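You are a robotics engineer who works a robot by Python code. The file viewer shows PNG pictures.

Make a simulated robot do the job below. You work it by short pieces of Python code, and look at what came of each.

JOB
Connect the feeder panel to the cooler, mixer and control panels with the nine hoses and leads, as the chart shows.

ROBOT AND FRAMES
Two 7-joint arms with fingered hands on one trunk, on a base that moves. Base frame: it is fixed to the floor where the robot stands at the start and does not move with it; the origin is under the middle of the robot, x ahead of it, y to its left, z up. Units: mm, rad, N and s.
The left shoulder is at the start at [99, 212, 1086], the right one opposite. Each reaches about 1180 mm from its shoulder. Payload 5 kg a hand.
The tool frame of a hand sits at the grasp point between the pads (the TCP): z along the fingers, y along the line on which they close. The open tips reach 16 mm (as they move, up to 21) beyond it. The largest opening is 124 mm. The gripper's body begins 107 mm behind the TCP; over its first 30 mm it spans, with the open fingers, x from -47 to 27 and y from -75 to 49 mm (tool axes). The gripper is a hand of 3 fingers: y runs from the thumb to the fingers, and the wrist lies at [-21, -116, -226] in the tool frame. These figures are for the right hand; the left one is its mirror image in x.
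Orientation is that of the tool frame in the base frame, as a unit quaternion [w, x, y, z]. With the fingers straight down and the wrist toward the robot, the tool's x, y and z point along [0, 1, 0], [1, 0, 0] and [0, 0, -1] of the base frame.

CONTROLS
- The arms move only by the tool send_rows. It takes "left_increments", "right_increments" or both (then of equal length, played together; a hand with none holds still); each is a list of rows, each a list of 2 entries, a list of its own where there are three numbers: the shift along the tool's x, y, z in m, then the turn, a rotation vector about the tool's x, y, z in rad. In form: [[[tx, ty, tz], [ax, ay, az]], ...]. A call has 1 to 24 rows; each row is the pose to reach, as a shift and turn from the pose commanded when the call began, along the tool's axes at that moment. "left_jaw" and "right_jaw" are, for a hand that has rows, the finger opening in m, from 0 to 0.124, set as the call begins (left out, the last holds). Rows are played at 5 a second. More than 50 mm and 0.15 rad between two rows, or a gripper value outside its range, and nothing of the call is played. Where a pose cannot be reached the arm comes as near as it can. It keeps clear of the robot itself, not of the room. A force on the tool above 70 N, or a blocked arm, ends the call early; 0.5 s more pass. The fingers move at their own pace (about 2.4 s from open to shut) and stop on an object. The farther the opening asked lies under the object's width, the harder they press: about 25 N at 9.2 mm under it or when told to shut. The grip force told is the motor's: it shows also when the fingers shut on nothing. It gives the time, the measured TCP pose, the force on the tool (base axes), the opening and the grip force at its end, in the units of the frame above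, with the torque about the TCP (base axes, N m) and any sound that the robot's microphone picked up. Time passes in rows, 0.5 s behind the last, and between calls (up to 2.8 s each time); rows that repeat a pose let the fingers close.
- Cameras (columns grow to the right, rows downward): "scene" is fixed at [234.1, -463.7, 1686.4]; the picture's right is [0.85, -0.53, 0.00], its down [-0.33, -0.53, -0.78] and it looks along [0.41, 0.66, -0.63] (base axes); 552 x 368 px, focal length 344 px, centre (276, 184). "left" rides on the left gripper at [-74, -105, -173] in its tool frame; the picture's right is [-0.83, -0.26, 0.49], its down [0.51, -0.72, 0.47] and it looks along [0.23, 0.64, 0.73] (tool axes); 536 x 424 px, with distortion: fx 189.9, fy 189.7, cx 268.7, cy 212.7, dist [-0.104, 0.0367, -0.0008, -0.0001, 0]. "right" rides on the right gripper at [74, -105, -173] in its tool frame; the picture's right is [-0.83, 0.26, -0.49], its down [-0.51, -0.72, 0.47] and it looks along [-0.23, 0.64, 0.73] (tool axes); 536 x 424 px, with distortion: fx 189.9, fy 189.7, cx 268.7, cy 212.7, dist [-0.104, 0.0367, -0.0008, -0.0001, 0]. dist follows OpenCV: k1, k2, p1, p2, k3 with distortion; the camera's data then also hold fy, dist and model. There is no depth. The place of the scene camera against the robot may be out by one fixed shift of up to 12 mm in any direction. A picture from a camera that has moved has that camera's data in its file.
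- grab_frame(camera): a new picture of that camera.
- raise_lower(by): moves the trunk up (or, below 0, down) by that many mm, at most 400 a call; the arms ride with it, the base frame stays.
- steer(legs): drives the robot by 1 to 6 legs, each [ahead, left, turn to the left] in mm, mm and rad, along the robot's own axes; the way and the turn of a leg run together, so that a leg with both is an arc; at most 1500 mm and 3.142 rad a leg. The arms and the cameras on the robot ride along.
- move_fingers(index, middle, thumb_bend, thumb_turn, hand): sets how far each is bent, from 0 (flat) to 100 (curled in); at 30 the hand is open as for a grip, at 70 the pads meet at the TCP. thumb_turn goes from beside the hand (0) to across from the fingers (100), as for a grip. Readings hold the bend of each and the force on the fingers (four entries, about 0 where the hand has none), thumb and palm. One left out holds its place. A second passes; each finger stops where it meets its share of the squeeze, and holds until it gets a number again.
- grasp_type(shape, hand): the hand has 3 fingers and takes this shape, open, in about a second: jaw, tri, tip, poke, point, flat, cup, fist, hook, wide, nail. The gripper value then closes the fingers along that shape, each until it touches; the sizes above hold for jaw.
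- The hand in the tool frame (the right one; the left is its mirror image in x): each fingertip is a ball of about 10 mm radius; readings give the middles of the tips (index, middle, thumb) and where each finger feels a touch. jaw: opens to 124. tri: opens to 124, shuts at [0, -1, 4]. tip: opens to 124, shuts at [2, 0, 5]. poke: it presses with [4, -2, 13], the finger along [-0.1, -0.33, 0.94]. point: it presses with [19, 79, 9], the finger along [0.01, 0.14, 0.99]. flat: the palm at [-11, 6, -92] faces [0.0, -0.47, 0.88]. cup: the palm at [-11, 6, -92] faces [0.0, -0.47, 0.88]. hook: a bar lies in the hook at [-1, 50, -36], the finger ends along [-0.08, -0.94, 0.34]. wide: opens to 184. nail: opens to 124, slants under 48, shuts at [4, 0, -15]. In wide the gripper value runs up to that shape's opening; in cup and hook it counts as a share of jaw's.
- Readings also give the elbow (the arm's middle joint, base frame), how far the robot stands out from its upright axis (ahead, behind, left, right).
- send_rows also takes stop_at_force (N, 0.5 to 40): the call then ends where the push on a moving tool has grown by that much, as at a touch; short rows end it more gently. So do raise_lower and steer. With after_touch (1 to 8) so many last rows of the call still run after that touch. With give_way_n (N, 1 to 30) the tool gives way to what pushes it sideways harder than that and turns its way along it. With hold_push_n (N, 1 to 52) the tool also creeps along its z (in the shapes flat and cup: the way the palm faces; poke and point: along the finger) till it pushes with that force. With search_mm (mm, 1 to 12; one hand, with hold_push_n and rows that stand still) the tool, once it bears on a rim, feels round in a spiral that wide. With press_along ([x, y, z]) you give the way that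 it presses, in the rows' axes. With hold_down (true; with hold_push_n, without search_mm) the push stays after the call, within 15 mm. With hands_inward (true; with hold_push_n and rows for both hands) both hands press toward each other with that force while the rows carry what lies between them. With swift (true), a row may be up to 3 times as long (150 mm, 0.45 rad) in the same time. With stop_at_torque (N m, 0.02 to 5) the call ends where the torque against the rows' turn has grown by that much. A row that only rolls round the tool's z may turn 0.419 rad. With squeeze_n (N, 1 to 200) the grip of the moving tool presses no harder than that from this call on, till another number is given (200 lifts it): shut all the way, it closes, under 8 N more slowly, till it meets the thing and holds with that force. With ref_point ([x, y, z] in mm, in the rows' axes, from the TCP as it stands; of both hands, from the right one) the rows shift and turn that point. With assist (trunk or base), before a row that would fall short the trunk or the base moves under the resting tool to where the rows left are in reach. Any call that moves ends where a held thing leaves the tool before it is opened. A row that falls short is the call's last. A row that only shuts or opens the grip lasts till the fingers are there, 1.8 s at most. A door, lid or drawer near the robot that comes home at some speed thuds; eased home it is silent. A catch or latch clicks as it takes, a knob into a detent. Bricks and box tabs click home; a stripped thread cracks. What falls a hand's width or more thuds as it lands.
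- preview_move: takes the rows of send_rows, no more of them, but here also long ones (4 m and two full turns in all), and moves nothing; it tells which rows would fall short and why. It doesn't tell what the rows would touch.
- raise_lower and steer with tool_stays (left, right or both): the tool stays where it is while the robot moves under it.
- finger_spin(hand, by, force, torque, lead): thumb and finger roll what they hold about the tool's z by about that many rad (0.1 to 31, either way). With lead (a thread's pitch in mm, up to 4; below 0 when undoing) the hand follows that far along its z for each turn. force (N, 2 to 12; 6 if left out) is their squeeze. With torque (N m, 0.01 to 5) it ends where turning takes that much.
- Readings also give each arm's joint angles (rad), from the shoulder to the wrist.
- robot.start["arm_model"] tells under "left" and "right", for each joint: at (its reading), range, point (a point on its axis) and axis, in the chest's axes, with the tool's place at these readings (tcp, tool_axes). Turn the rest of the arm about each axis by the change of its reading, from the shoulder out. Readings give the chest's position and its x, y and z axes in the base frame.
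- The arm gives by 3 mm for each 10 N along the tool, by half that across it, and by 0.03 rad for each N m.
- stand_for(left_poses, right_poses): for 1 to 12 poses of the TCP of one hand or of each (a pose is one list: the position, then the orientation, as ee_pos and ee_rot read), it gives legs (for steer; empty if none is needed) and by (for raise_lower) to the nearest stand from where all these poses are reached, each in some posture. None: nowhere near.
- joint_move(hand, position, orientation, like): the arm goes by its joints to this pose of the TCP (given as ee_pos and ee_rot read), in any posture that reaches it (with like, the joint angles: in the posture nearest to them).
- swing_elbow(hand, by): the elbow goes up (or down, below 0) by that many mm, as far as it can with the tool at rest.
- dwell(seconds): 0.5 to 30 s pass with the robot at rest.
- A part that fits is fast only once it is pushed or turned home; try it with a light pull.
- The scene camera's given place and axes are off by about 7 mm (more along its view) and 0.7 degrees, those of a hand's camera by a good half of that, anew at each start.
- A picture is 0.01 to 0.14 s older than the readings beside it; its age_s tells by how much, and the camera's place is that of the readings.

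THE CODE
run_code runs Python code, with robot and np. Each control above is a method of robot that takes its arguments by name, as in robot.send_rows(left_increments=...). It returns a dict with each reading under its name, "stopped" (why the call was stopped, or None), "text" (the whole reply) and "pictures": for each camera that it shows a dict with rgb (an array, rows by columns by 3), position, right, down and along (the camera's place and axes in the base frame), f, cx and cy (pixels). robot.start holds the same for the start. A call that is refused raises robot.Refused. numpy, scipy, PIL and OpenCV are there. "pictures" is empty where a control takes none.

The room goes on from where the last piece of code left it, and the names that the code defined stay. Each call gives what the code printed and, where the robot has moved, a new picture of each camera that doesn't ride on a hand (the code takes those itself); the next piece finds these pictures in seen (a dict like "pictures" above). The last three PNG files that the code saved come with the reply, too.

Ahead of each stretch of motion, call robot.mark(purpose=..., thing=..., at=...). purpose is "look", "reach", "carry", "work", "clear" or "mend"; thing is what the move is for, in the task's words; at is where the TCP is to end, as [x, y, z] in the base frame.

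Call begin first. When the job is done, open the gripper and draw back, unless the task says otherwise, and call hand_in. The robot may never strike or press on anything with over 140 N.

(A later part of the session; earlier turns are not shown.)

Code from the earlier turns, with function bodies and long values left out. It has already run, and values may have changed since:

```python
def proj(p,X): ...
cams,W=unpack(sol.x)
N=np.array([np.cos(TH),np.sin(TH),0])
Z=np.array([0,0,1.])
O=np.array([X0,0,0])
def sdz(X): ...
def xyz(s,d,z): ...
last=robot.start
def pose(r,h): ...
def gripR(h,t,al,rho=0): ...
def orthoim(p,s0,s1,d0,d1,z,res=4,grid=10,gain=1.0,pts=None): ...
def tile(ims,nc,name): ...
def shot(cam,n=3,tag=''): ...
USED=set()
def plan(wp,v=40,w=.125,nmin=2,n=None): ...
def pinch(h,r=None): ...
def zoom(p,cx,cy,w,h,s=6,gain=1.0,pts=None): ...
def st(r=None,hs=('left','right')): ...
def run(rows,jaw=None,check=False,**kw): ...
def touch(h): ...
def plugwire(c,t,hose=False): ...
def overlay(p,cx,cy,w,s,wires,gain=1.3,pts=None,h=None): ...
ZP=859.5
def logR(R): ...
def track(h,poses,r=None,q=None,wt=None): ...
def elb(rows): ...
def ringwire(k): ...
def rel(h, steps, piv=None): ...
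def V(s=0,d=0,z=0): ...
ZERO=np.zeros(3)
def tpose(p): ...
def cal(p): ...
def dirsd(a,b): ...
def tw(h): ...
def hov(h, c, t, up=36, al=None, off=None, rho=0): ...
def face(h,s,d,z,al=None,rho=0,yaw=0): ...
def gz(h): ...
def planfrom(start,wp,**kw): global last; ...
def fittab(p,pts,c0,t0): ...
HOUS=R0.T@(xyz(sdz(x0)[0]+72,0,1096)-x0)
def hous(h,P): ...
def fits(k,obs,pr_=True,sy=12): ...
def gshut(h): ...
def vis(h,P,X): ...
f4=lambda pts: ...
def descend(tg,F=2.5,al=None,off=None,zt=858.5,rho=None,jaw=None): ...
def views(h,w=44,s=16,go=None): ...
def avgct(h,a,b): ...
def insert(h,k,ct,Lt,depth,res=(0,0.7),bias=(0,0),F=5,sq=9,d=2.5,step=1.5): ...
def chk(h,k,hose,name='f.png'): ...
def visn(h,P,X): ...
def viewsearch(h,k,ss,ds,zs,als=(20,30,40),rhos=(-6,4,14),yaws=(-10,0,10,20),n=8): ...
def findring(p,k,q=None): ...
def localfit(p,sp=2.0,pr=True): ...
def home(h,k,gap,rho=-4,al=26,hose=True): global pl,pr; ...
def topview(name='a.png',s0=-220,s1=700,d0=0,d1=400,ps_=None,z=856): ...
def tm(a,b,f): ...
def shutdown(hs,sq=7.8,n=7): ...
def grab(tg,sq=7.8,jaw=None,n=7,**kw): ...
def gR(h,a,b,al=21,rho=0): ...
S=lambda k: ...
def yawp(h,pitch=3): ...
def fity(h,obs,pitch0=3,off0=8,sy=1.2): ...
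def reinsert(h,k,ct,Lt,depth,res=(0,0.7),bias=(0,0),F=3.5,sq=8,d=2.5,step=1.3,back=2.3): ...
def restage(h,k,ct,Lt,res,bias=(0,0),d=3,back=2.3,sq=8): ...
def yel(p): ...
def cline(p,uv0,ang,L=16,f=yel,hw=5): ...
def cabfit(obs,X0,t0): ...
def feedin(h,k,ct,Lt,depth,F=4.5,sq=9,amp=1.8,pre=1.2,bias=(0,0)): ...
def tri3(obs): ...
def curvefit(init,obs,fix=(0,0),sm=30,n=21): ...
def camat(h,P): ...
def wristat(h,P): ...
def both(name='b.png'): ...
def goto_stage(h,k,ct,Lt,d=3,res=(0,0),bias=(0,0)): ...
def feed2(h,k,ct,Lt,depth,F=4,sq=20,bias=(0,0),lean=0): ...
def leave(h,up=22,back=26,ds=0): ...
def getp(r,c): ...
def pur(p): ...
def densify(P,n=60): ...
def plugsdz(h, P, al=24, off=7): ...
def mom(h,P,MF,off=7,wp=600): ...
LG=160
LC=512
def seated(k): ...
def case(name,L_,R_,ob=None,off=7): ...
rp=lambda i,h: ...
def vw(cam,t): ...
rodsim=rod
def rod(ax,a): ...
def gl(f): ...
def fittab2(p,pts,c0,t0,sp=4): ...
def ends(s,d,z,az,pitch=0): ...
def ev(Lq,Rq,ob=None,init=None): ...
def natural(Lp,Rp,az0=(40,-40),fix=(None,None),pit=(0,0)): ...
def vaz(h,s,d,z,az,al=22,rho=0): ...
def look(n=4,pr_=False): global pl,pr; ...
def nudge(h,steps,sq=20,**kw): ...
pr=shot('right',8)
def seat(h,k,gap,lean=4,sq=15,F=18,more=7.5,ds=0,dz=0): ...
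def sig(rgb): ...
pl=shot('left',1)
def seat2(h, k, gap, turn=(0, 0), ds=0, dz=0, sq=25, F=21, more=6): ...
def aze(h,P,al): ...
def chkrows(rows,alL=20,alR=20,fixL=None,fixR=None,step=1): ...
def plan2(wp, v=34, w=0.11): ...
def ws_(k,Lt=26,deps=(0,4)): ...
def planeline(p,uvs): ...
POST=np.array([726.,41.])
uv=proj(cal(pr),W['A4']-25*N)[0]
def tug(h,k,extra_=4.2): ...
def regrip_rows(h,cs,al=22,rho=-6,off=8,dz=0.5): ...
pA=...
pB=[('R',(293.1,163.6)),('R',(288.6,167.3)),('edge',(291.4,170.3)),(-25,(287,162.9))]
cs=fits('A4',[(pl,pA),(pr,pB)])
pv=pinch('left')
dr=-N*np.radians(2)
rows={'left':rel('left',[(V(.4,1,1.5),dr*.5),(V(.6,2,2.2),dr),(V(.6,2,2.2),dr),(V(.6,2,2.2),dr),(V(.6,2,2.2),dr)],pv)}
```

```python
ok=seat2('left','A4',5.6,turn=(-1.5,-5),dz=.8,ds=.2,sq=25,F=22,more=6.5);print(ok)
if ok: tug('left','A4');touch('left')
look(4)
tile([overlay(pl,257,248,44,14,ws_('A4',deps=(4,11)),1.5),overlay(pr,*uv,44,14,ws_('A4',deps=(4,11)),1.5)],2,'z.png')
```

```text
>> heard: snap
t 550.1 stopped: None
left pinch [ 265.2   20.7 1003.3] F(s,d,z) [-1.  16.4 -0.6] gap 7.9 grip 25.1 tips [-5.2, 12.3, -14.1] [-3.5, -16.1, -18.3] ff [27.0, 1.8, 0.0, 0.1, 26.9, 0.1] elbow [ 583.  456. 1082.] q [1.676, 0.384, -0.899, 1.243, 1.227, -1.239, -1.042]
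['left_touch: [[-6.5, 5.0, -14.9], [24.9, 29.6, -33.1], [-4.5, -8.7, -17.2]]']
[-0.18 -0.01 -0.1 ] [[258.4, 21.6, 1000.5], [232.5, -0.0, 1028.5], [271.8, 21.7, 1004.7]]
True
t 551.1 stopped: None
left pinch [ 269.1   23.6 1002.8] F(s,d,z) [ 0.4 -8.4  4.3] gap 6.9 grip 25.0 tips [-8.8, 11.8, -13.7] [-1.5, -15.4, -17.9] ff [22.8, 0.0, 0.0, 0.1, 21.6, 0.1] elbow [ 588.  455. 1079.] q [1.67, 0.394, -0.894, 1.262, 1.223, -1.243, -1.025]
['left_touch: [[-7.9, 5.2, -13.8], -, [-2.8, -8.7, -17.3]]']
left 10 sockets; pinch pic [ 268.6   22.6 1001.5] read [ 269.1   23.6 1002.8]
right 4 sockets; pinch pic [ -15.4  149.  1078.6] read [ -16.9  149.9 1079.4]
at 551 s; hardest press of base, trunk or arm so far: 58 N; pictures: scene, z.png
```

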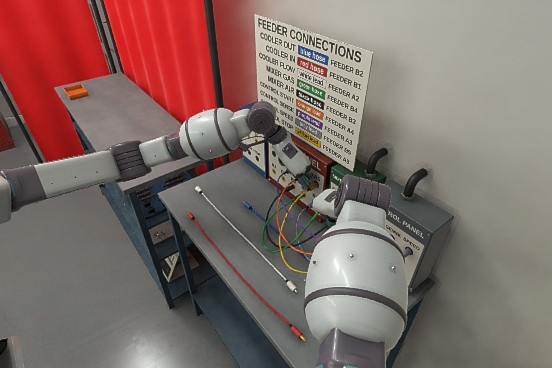

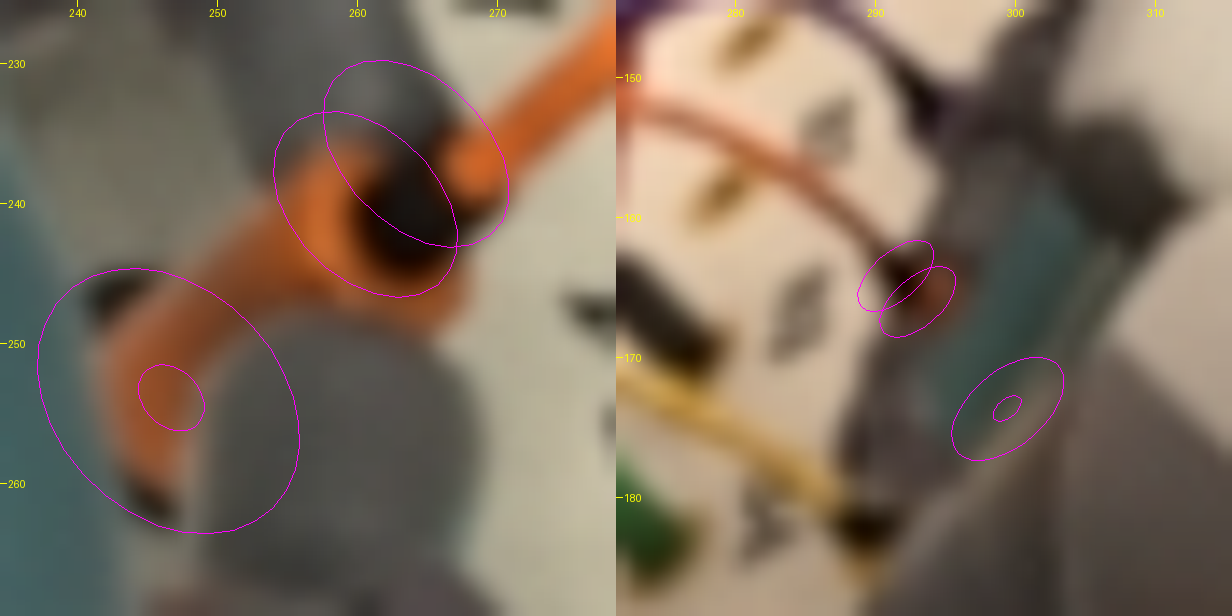

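```python
USED.add('A4') if isinstance(USED,set) else USED.append('A4')
lv=rel('left',[(V(-1,-1.2,1.5),ZERO),(V(-2,-1,5),ZERO),(V(-2,5,13),ZERO),(V(-1,20,27),ZERO)])
robot.mark(purpose='clear',thing='orange lead, plug in A4',at=list(lv[-1][0].round(1)))
P=hov('left',xyz(590,246,ZP),dirsd(1,.02),24,20,7.8,4)
rows=planfrom({'left':lv[-1]},{'left':[vaz('left',290,110,1065,8,24,-2),vaz('left',450,220,1020,55,21,2),vaz('left',578,246,930,88,20,4),P]},v=42,w=.13)
rows={'left':lv+rows['left']};elb(rows);print(len(rows['left']))
r=run({'left':lv},jaw={'left':17})
robot.mark(purpose='reach',thing='white lead, left plug',at=list(P[0].round(1)))
rows=plan({'left':[vaz('left',290,110,1065,8,24,-2),vaz('left',450,220,1020,55,21,2),vaz('left',578,246,930,88,20,4),P]},v=42,w=.13)
r=run(rows,jaw={'left':22},check=True);st(hs=['left'])
look(4);both();tile([zoom(pl,275,250,90,90,11,1.2),zoom(pr,290,190,90,90,11,1.5)],2,'z.png')
```

```text
left 19 rows; elbow min z [ 822.  702. 1019.] end [ 822.  702. 1019.] margin 0.41
19
t 556.3 stopped: None
left pinch [585.4 245.5 887.8] F(s,d,z) [ 0.9  0.6 -0.3] gap 20.8 grip 0.0 tips [-5.0, 20.9, -13.5] [-2.7, -21.3, -16.9] ff [0.0, 0.0, 0.0, 0.1, 0.0, 0.1] elbow [ 823.  703. 1018.] q [1.093, 1.011, -0.712, 2.058, 0.421, -1.454, 0.682]
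left 7 sockets; pinch pic [585.3 245.  888.8] read [585.4 245.5 887.8]
right 7 sockets; pinch pic [ -15.9  149.6 1079. ] read [ -17.   149.9 1079.3]
at 556 s; hardest press of base, trunk or arm so far: 58 N; pictures: scene, b.png, z.png
```

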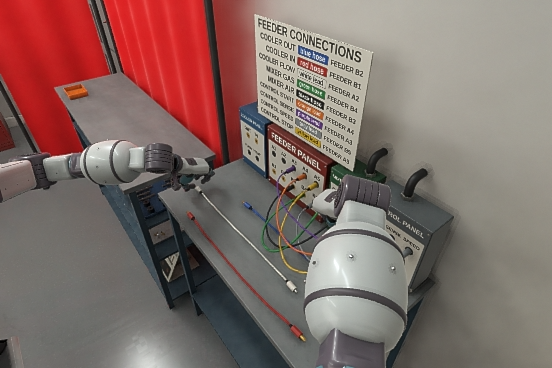

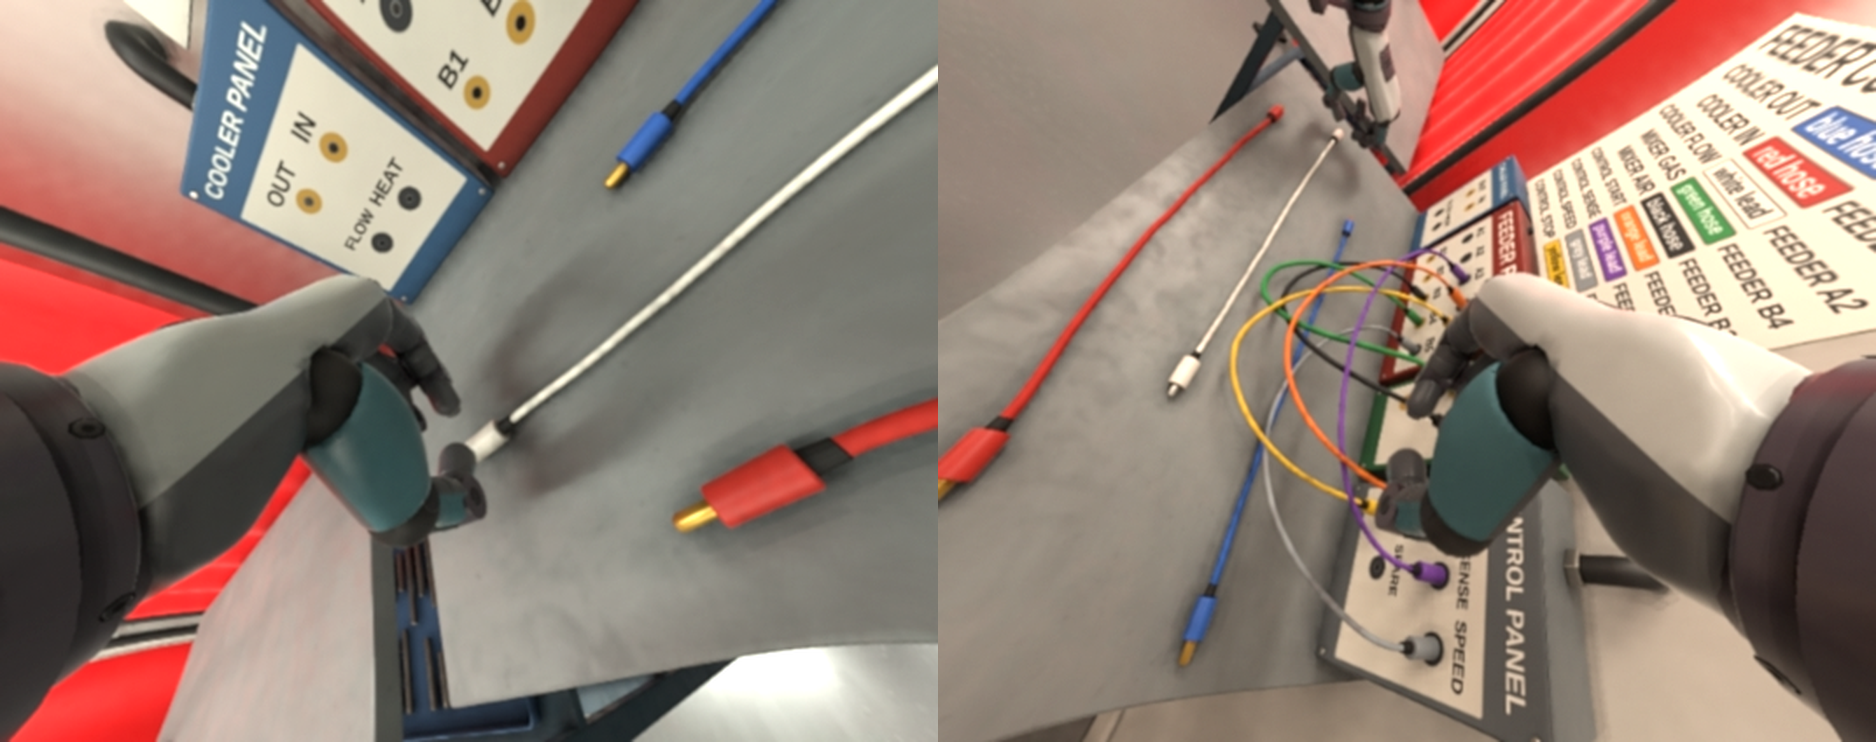

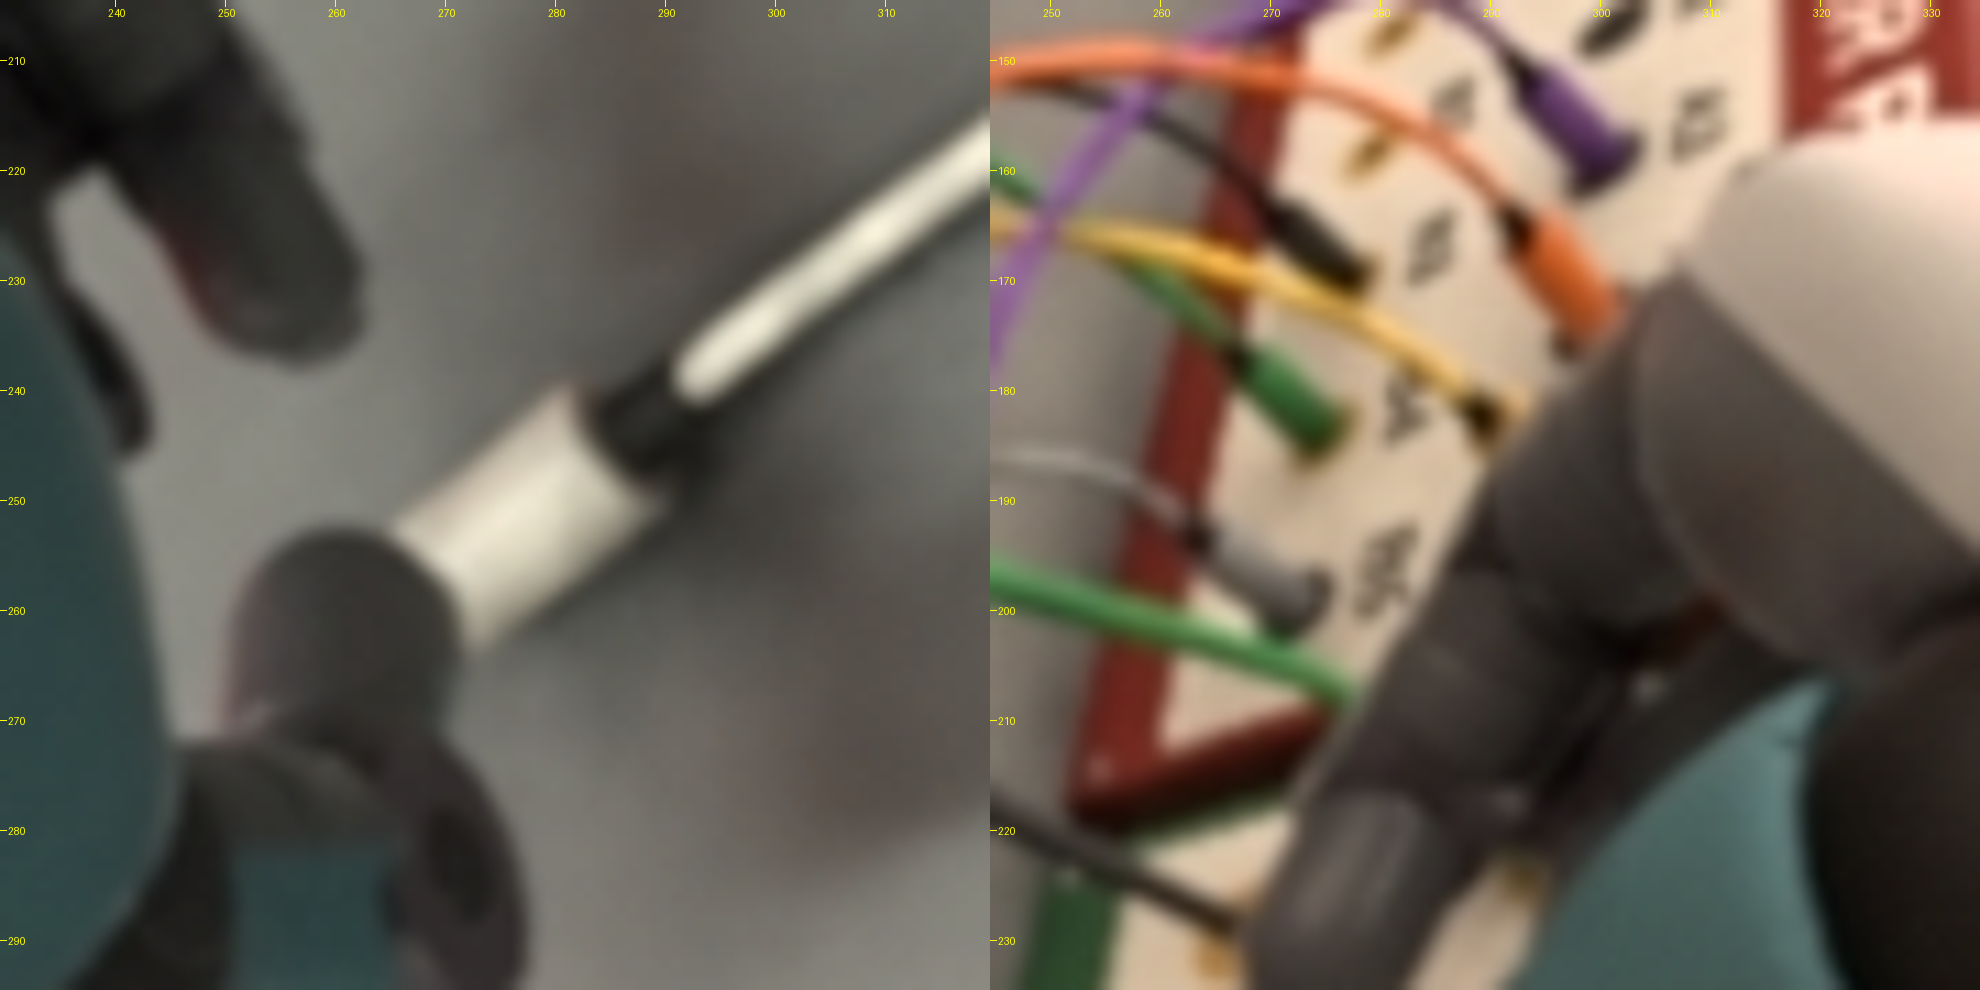

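```python
cW,tW=fittab(pl,[('edge',(277.7,241.95)),('edge',(267.7,250.2)),('edge',(286.8,254)),('edge',(276.8,261.6)),('R',(281.5,239)),('R',(290.6,250.4)),(-25,(293,238.8))],xyz(590,246,ZP),dirsd(1,.02))
robot.mark(purpose='reach',thing='white lead, left plug',at=list(hov('left',cW.copy(),tW,0,20,7.8,4)[0].round(1)))
grab({'left':(cW,tW)},off=7.8,n=6)
r=run({'left':rel('left',[(-Z*2,ZERO),(-Z*3.3,ZERO)])});st(hs=['left']);touch('left')
look(4);pl_tab=pl;tile([zoom(pl,257,248,44,44,20,1.3)],1,'z.png');print(tw('left'))
```

```text
table fit centre [584.39 246.39 859.5 ] dir(s,d) 0.999996275787938 -0.00272917757835245 cost 4.5 [ 1.1  1.7  1.6  1.3  0.5  0.4  0.1  0.3 -0.3  0.  -0.1]
left shift [-8.3 -0.4  0. ] turn 1.3
>> stopped in row 7 (left hand): the force on the tool changed by as much as was asked; the commanded pose now lies on the row's line, as far along as the tool got
t 558.4 stopped: stopped in row 7 (left hand): the force on the tool changed by as much as was asked; the commanded pose now lies on the row's line, as far along as the tool got
left pinch [576.1 245.4 861.1] F(s,d,z) [1.1 0.7 1.1] gap 21.7 grip 0.0 tips [-5.0, 20.9, -13.5] [-2.6, -21.6, -15.6] ff [0.1, 0.0, 0.1, 0.0, 1.4, 0.0] elbow [ 817.  704. 1012.] q [1.082, 0.997, -0.75, 2.04, 0.391, -1.417, 0.686]
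t 560.5 stopped: None
left pinch [573.1 245.9 861.2] F(s,d,z) [-0.7 -0.3  2.8] gap 10.5 grip 7.6 tips [-6.6, 13.8, -14.6] [-2.4, -16.7, -17.3] ff [8.2, 0.0, 0.0, 0.0, 6.4, 0.1] elbow [ 817.  704. 1012.] q [1.08, 0.997, -0.75, 2.04, 0.389, -1.415, 0.688]
['left_touch: [[-5.5, 7.4, -11.7], -, [-3.4, -8.1, -14.9]]']
t 561.2 stopped: None
left pinch [573.1 245.9 860.8] F(s,d,z) [1.9 0.4 6.2] gap 10.6 grip 7.7 tips [-6.6, 13.8, -14.6] [-2.4, -16.7, -17.3] ff [12.5, 0.0, 0.0, 0.0, 8.2, 0.0] elbow [ 817.  706. 1009.] q [1.079, 0.997, -0.747, 2.039, 0.393, -1.41, 0.689]
['left_touch: [[-6.3, 7.7, -10.0], -, [-2.7, -8.7, -13.8]]']
left 6 sockets; pinch pic [574.7 246.1 861.9] read [573.1 245.9 860.8]
right 8 sockets; pinch pic [ -16.1  149.9 1079. ] read [ -17.3  150.7 1080.3]
[[573.37 236.34 855.25]
 [575.54 253.02 858.93]]
at 561 s; hardest press of base, trunk or arm so far: 58 N; pictures: scene, z.png
```

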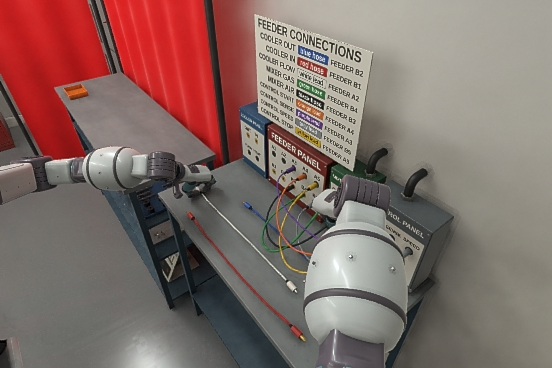

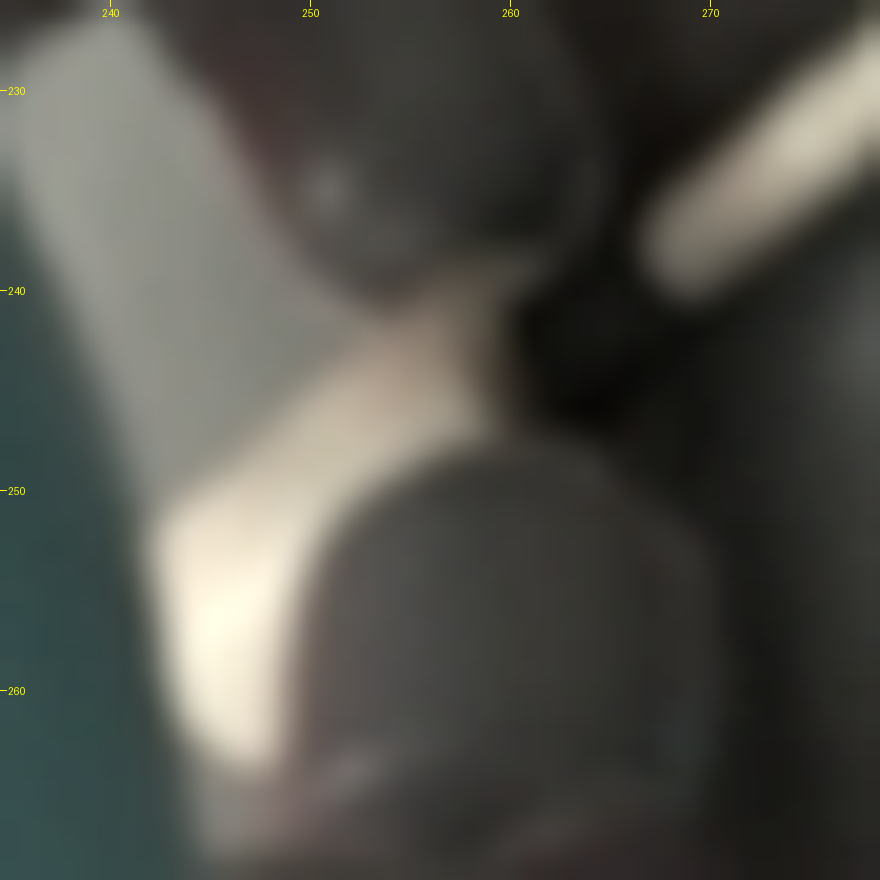

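```python
for Rp in [(280,262,859.5),(320,265,859.5),(360,270,859.5),(400,272,859.5)]:
    az,X=natural((600,43,923),Rp,(0,-70),fix=(0,None));print(X[::3].round().tolist())
    A,tA=ends(600,43,923,0);B,tB=ends(*Rp,az[1]);print('force on R',rodsim(A,tA,B,tB,LG,LC)[2][1].round())
for Lp in [(800,270,885),(740,225,895),(670,160,910),(620,100,922)]: natural(Lp,(325,265,859.5),(50,-60))
for rho in (-15,-25,-35):
    P=face('left',600.3,24,924,20,rho);print(rho,'hous',hous('left',P).round(),'wrist',sdz(P[0]+P[1]@np.array([21,-116,-226])).round(),'cam',sdz(P[0]+P[1]@np.array([-74,-105,-173])).round(),'idx',sdz(P[0]+P[1]@np.array([-5,53,-22])).round())
```

```text
(600, 43, 923) (280, 262, 859.5) az [  0. -65.] moments [-20.  -5.  -5.  -0.] low [457. 305. 853.] far [438. 307. 853.]
[[600.0, 51.0, 923.0], [600.0, 109.0, 915.0], [595.0, 166.0, 898.0], [578.0, 219.0, 878.0], [544.0, 264.0, 863.0], [495.0, 295.0, 855.0], [438.0, 307.0, 853.0], [379.0, 300.0, 855.0], [323.0, 281.0, 858.0]]
force on R [-156.   92. -139.]
(600, 43, 923) (320, 265, 859.5) az [  0. -57.] moments [-19. -13.  -5.  -1.] low [472. 323. 853.] far [472. 323. 853.]
[[600.0, 51.0, 923.0], [603.0, 109.0, 915.0], [606.0, 166.0, 899.0], [599.0, 221.0, 880.0], [574.0, 272.0, 864.0], [529.0, 308.0, 855.0], [472.0, 323.0, 853.0], [414.0, 314.0, 855.0], [360.0, 290.0, 858.0]]
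force on R [-191.  104. -139.]
(600, 43, 923) (360, 270, 859.5) az [  0. -51.] moments [-19. -20.  -5.  -1.] low [507. 335. 853.] far [507. 335. 853.]
[[600.0, 51.0, 923.0], [606.0, 109.0, 916.0], [616.0, 165.0, 899.0], [618.0, 221.0, 881.0], [602.0, 275.0, 865.0], [563.0, 317.0, 855.0], [507.0, 335.0, 853.0], [449.0, 327.0, 855.0], [398.0, 299.0, 858.0]]
force on R [-217.  119. -139.]
(600, 43, 923) (400, 272, 859.5) az [  0. -48.] moments [-19. -27.  -5.   0.] low [544. 343. 853.] far [524. 343. 853.]
[[600.0, 51.0, 923.0], [609.0, 109.0, 916.0], [626.0, 163.0, 900.0], [637.0, 218.0, 882.0], [631.0, 274.0, 865.0], [598.0, 321.0, 855.0], [544.0, 343.0, 853.0], [486.0, 334.0, 855.0], [436.0, 303.0, 858.0]]
force on R [-242.  142. -139.]
(800, 270, 885) (325, 265, 859.5) az [ 54. -54.] moments [-14.   0.  -4.  -0.] low [523. 365. 853.] far [563. 368. 854.]
(740, 225, 895) (325, 265, 859.5) az [ 31. -43.] moments [-16.   0.  -4.  -0.] low [490. 381. 853.] far [529. 386. 854.]
(670, 160, 910) (325, 265, 859.5) az [  6. -43.] moments [-18.   0.  -5.  -0.] low [473. 371. 853.] far [512. 375. 854.]
(620, 100, 922) (325, 265, 859.5) az [-12. -52.] moments [-19.  -2.  -5.   1.] low [488. 347. 853.] far [488. 347. 853.]
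-15 hous [ 619.   18. 1105.] wrist [ 656.   73. 1153.] cam [ 667.  144. 1070.] idx [545.  27. 915.]
-25 hous [ 588.   18. 1106.] wrist [ 615.   73. 1159.] cam [ 640.  144. 1080.] idx [547.  27. 906.]
-35 hous [ 556.   18. 1101.] wrist [ 574.   73. 1158.] cam [ 613.  144. 1084.] idx [551.  27. 897.]
at 561 s; hardest press of base, trunk or arm so far: 58 N; pictures: none, as the robot has not moved
```

```python
for Lp in [(780,225,888),(735,175,895),(670,130,908),(615,95,922)]: natural(Lp,(282,254,859.5),(50,-70))
r1=plan({'left':[vaz('left',580,247,880,90,20,4),vaz('left',680,262,884,94,19,2),vaz('left',812,278,884,92,19,0)]},v=36,w=.12)['left']
wpL=[vaz('left',800,232,888,66,19,0),vaz('left',735,168,897,42,19,-6),vaz('left',655,125,912,16,20,-16),vaz('left',602,90,926,2,20,-23),face('left',600.3,46,925.5,20,-24)]
r2=planfrom({'left':r1[-1]},{'left':wpL},v=32,w=.12)['left'];rows={'left':r1+r2};print(len(r1),len(r2));elb(rows)
def postchk(rows,h='left'):
    o=track(h,rows[h]);m=[]
    for (p,R),a in zip(rows[h],o):
        P=sdz(np.r_[a[1][4:],[p+R@np.array([-74,-105,-173]),p+R@HOUS]]);m.append(np.linalg.norm(P[:,:2]-POST,axis=1))
    print('min distance to post axis (joints 5-7, camera, housing)',np.min(m,0).round())
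postchk(rows);chkrows({'left':r2},fixR=(282,254,859.5,-68,0),step=2)
```

```text
(780, 225, 888) (282, 254, 859.5) az [ 59. -68.] moments [-15.   1.  -4.  -0.] low [478. 311. 853.] far [517. 313. 853.]
(735, 175, 895) (282, 254, 859.5) az [ 39. -60.] moments [-16.   0.  -4.  -0.] low [471. 327. 853.] far [491. 328. 853.]
(670, 130, 908) (282, 254, 859.5) az [ 16. -54.] moments [-18.  -0.  -5.   0.] low [446. 335. 853.] far [466. 336. 853.]
(615, 95, 922) (282, 254, 859.5) az [ -2. -54.] moments [-20.   1.  -5.  -0.] low [448. 330. 853.] far [448. 330. 853.]
9 17
left 26 rows; elbow min z [ 821.  707. 1016.] end [ 713.  522. 1091.] margin 0.47
min distance to post axis (joints 5-7, camera, housing) [336. 119. 126. 150.  99.]
0 [811. 274. 883.  90.] [282. 254. 860. -68.] chord 515 [-17.   3.   4. -64.] low [293. 257. 860.]
2 [804. 253. 885.  78.] [282. 254. 860. -68.] chord 507 [-16.   9.  -5. -24.] low [464. 279. 854.]
4 [789. 226. 888.  65.] [282. 254. 860. -68.] chord 494 [-15.   3.  -4.  -6.] low [481. 299. 853.]
6 [761. 193. 892.  52.] [282. 254. 860. -68.] chord 470 [-16.  -3.  -4.   4.] low [476. 316. 853.]
8 [724. 164. 898.  39.] [282. 254. 860. -68.] chord 440 [-16.  -8.  -4.  10.] low [472. 328. 853.]
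10 [686. 141. 905.  26.] [282. 254. 860. -68.] chord 410 [-17. -10.  -4.  15.] low [469. 334. 853.]
12 [645. 117. 914.  13.] [282. 254. 860. -68.] chord 381 [-17. -11.  -5.  16.] low [450. 331. 853.]
14 [606.  76. 923.   2.] [282. 254. 860. -68.] chord 366 [-19. -11.  -5.  12.] low [454. 319. 853.]
16 [600.  45. 924.   0.] [282. 254. 860. -68.] chord 377 [-20.  -8.  -5.   6.] low [459. 302. 853.]
at 561 s; hardest press of base, trunk or arm so far: 58 N; pictures: none, as the robot has not moved
```

```python
robot.mark(purpose='carry',thing='white lead to COOLER FLOW',at=list(r2[-1][0].round(1)))
r=run({'left':r1},jaw={'left':0},squeeze_n=16,check=True);st(hs=['left']);touch('left')
pr=shot('right',2);localfit(pr,pr=False)
tile([orthoim(cal(pr),100,620,120,380,858,res=3,grid=20,gain=1.5)],1,'a.png')
```

```text
t 563.3 stopped: None
left pinch [814.1 279.7 881.4] F(s,d,z) [-0.1 -0.1  0. ] gap 8.5 grip 7.4 tips [-5.8, 14.2, -13.9] [-2.4, -16.7, -17.3] ff [6.4, 0.1, 0.1, 0.0, 6.2, 0.0] elbow [ 897.  813. 1145.] q [0.915, 1.391, -0.604, 1.855, 0.759, -1.009, 0.517]
['left_touch: [[-5.7, 6.7, -14.3], -, [-4.0, -8.7, -14.5]]']
at 563 s; hardest press of base, trunk or arm so far: 58 N; pictures: scene, a.png
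```

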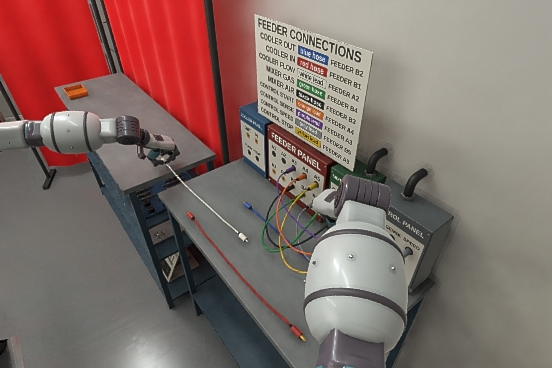

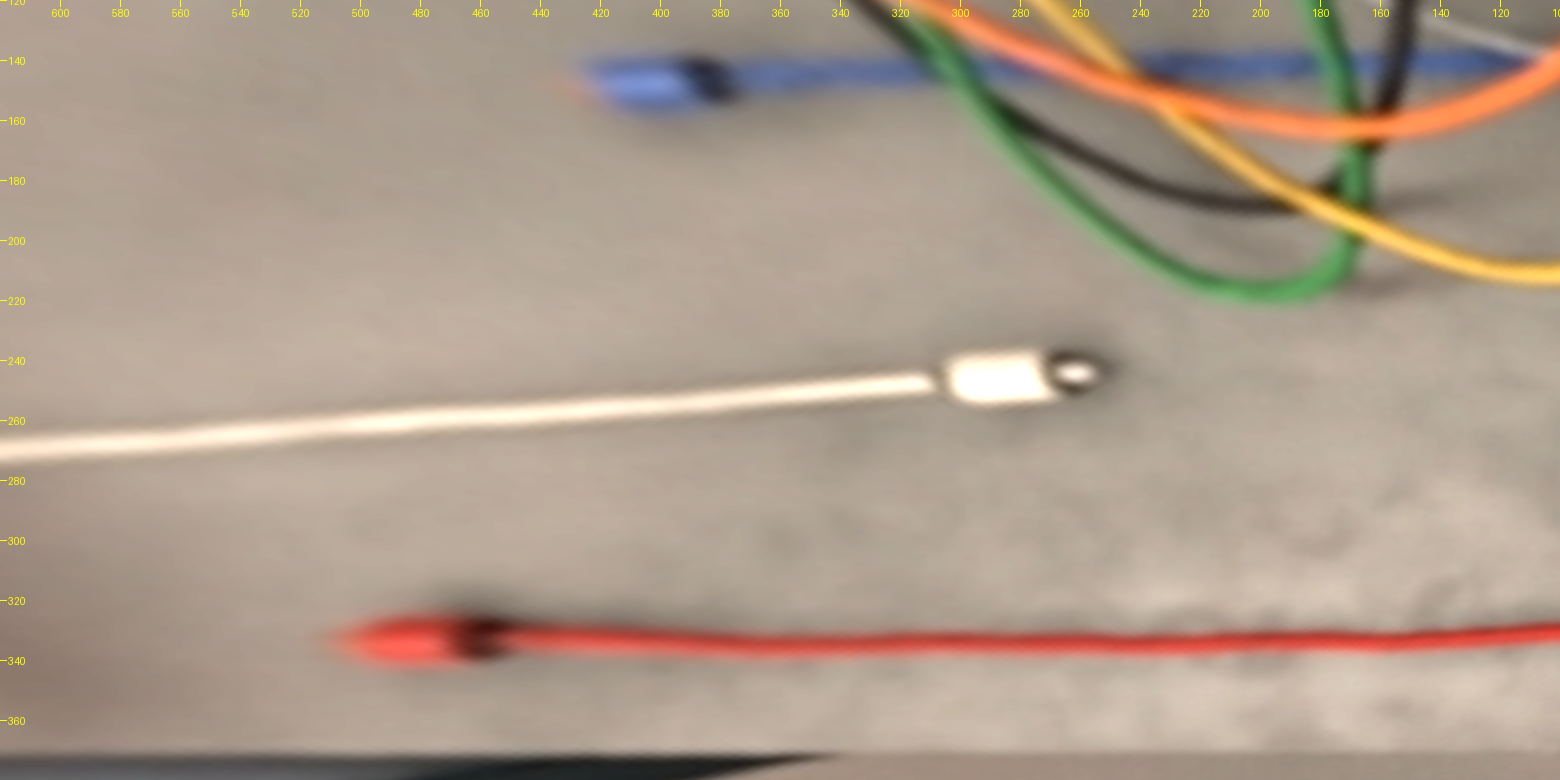

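```python
rows=plan({'left':wpL},v=32,w=.12)
r=run(rows,check=True);st(hs=['left']);touch('left')
NMAX=3;look(3);both();uv=proj(cal(pr),W['FLOW']-25*N)[0];print(uv)
sc=shot('scene',4);localfit(sc,pr=False);us=proj(cal(sc),W['FLOW']-25*N)[0]
tile([zoom(pl,257,248,44,44,20,1.2),zoom(sc,*us,30,30,29,1.3)],2,'z.png')
```

```text
t 567.3 stopped: None
left pinch [597.5  44.8 921.5] F(s,d,z) [-0.4  0.3 -0.3] gap 8.5 grip 7.3 tips [-6.9, 12.9, -14.7] [-4.1, -16.3, -15.8] ff [6.3, 0.0, 0.1, 0.0, 6.2, 0.0] elbow [ 710.  518. 1091.] q [1.637, 0.686, -0.906, 1.133, 1.262, -1.422, -1.452]
['left_touch: [[-5.4, 6.1, -13.3], -, [-3.6, -8.3, -13.8]]']
left 6 sockets; pinch pic [598.2  44.5 921.8] read [597.5  44.8 921.5]
right 8 sockets; pinch pic [ -15.7  149.6 1078.7] read [ -15.4  151.6 1079.4]
[282.33 115.76]
at 567 s; hardest press of base, trunk or arm so far: 58 N; pictures: scene, b.png, z.png
```

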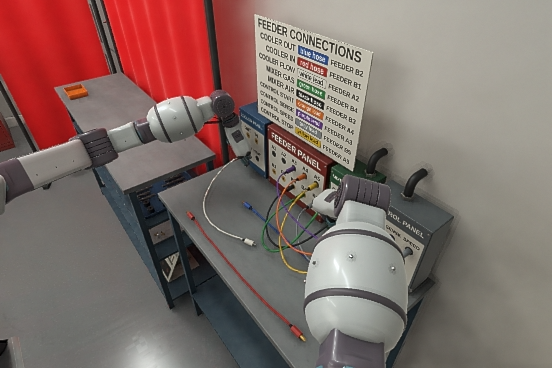

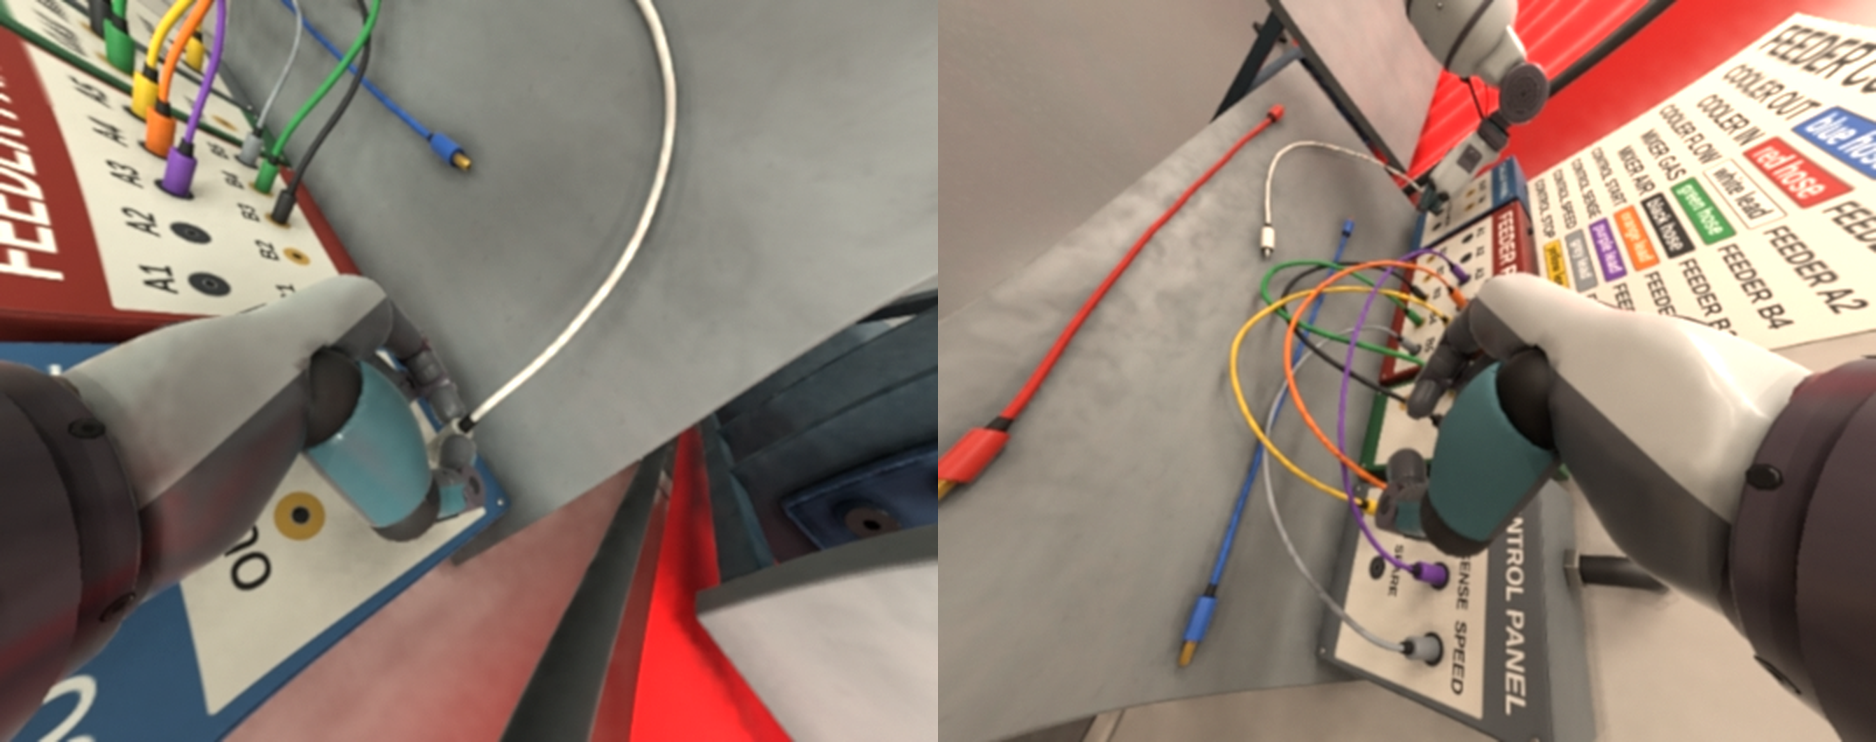

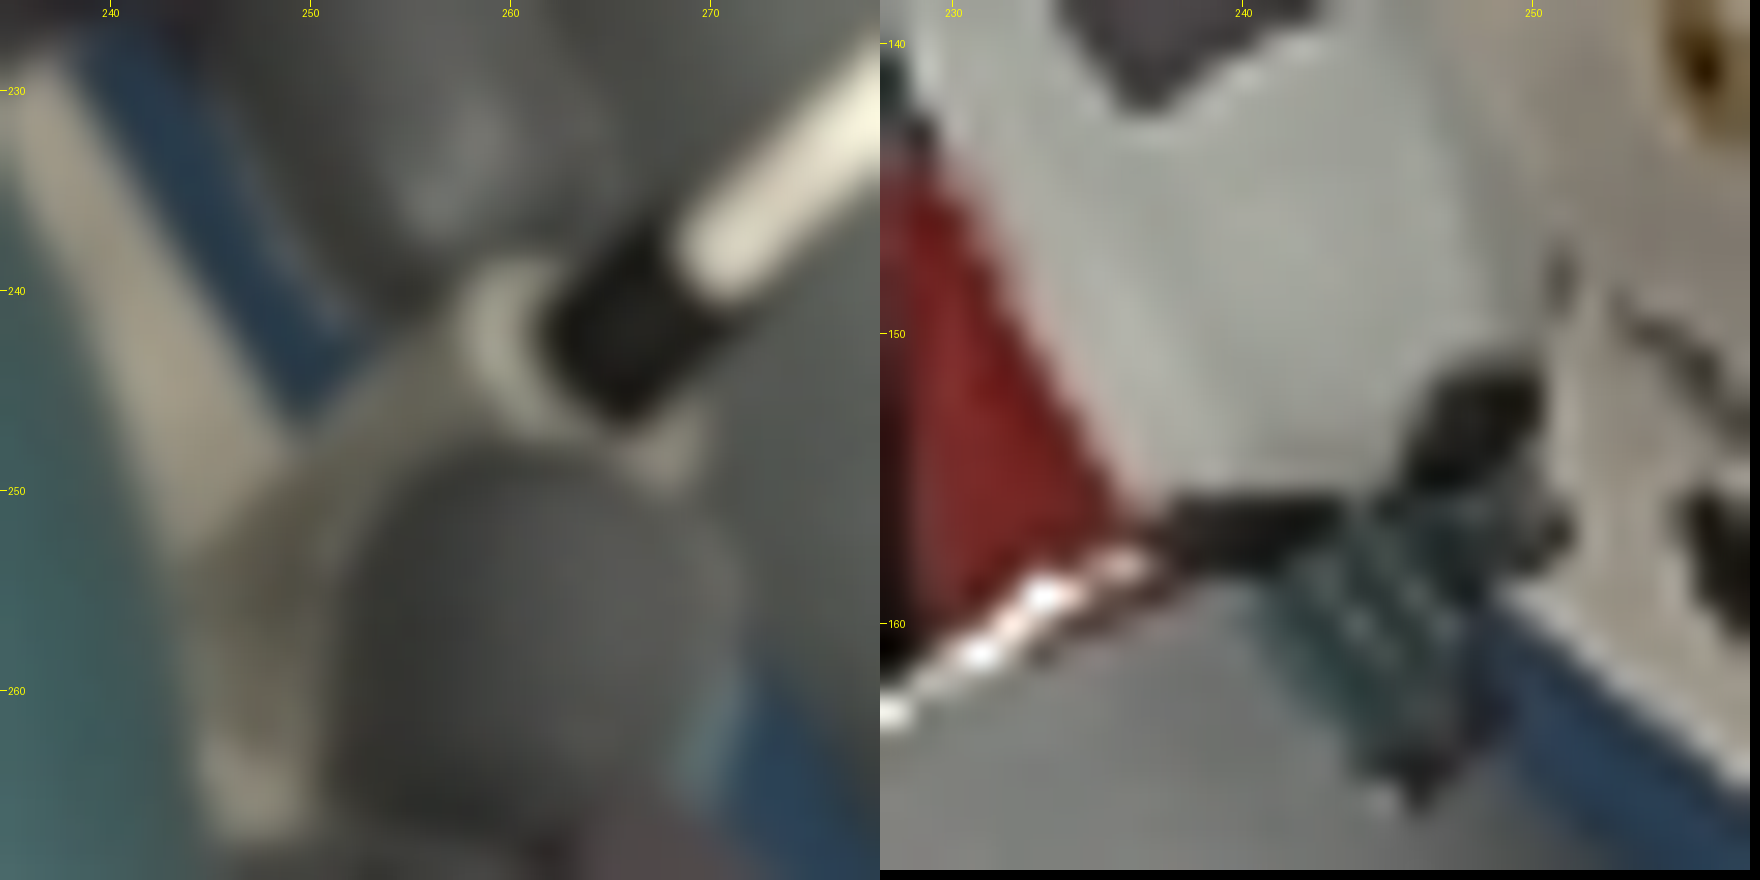

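```python
pl=shot('left',14);localfit(pl)
def stretch(p,lo,hi):
    q=dict(p);q['rgb']=np.clip((p['rgb'].astype(float)-lo)*255/(hi-lo),0,255).astype(np.uint8);return q
tile([zoom(stretch(pl,45,150),257,250,40,40,24,1.0),zoom(stretch(pl_tab,45,220),257,250,40,40,24,1.0)],2,'z.png')
```

```text
left dv [-0.63  0.11 -2.04  0.25 -1.1  -1.  ] cost 1.0 {'A1': (1.0, [-0.1, -0.0]), 'A2': (1.0, [-0.0, -0.0]), 'B2': (1.0, [0.1, 0.0]), 'OUT': (1, [0.0, -0.0]), 'A3': (np.float64(0.9), [-0.1, 0.1])}
at 567 s; hardest press of base, trunk or arm so far: 58 N; pictures: z.png
```

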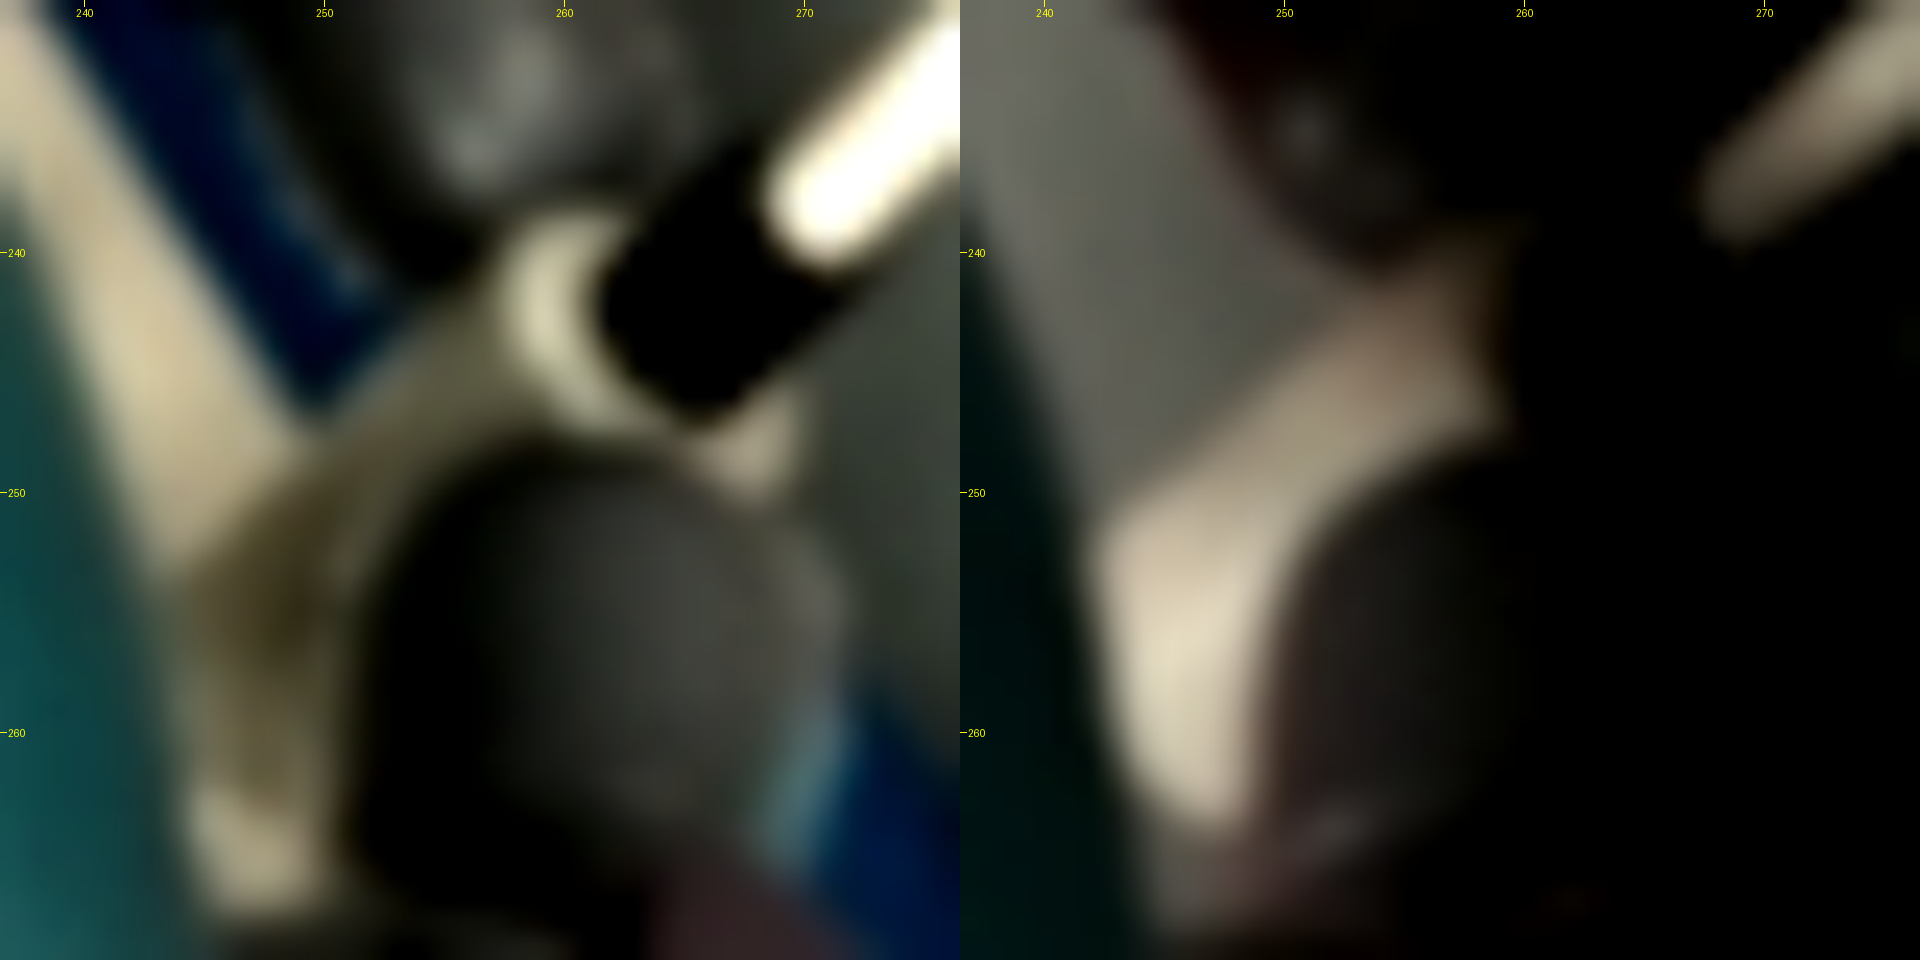

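```python
import inspect
pts=[('edge',(252.7,244.3)),('edge',(246.3,250.7)),('F',(245.3,262.3)),('F',(247.8,263.7)),('R',(260.5,237.8)),('R',(269.8,246)),('R',(268.3,250.2)),(-25,(270.9,238.0))]
ct=fity('left',[(pl,pts)],0,9.5)
ps=stretch(pl,45,150)
tile([overlay(ps,257,250,44,18,plugwire(*ct,False)+ringwire('FLOW'),1),zoom(ps,257,250,44,44,18,1)],2,'f.png')
print(S('FLOW'))
```

```text
yaw prior 4.4
left pitch,yaw,off,dy,dz [ 1.09  1.28  9.66 -0.98 -2.08] bias [0.1  0.27] cost 8.2 
  tip(27) [599.11   7.83 919.11] +- [0.61 0.8  1.02] dir(s,z) deg [-1.3   0.28] tool c,t [ 2.55 -1.9  -8.93] [0.95 0.02 0.32]
[600.26   0.   922.4 ]
at 567 s; hardest press of base, trunk or arm so far: 58 N; pictures: f.png
```

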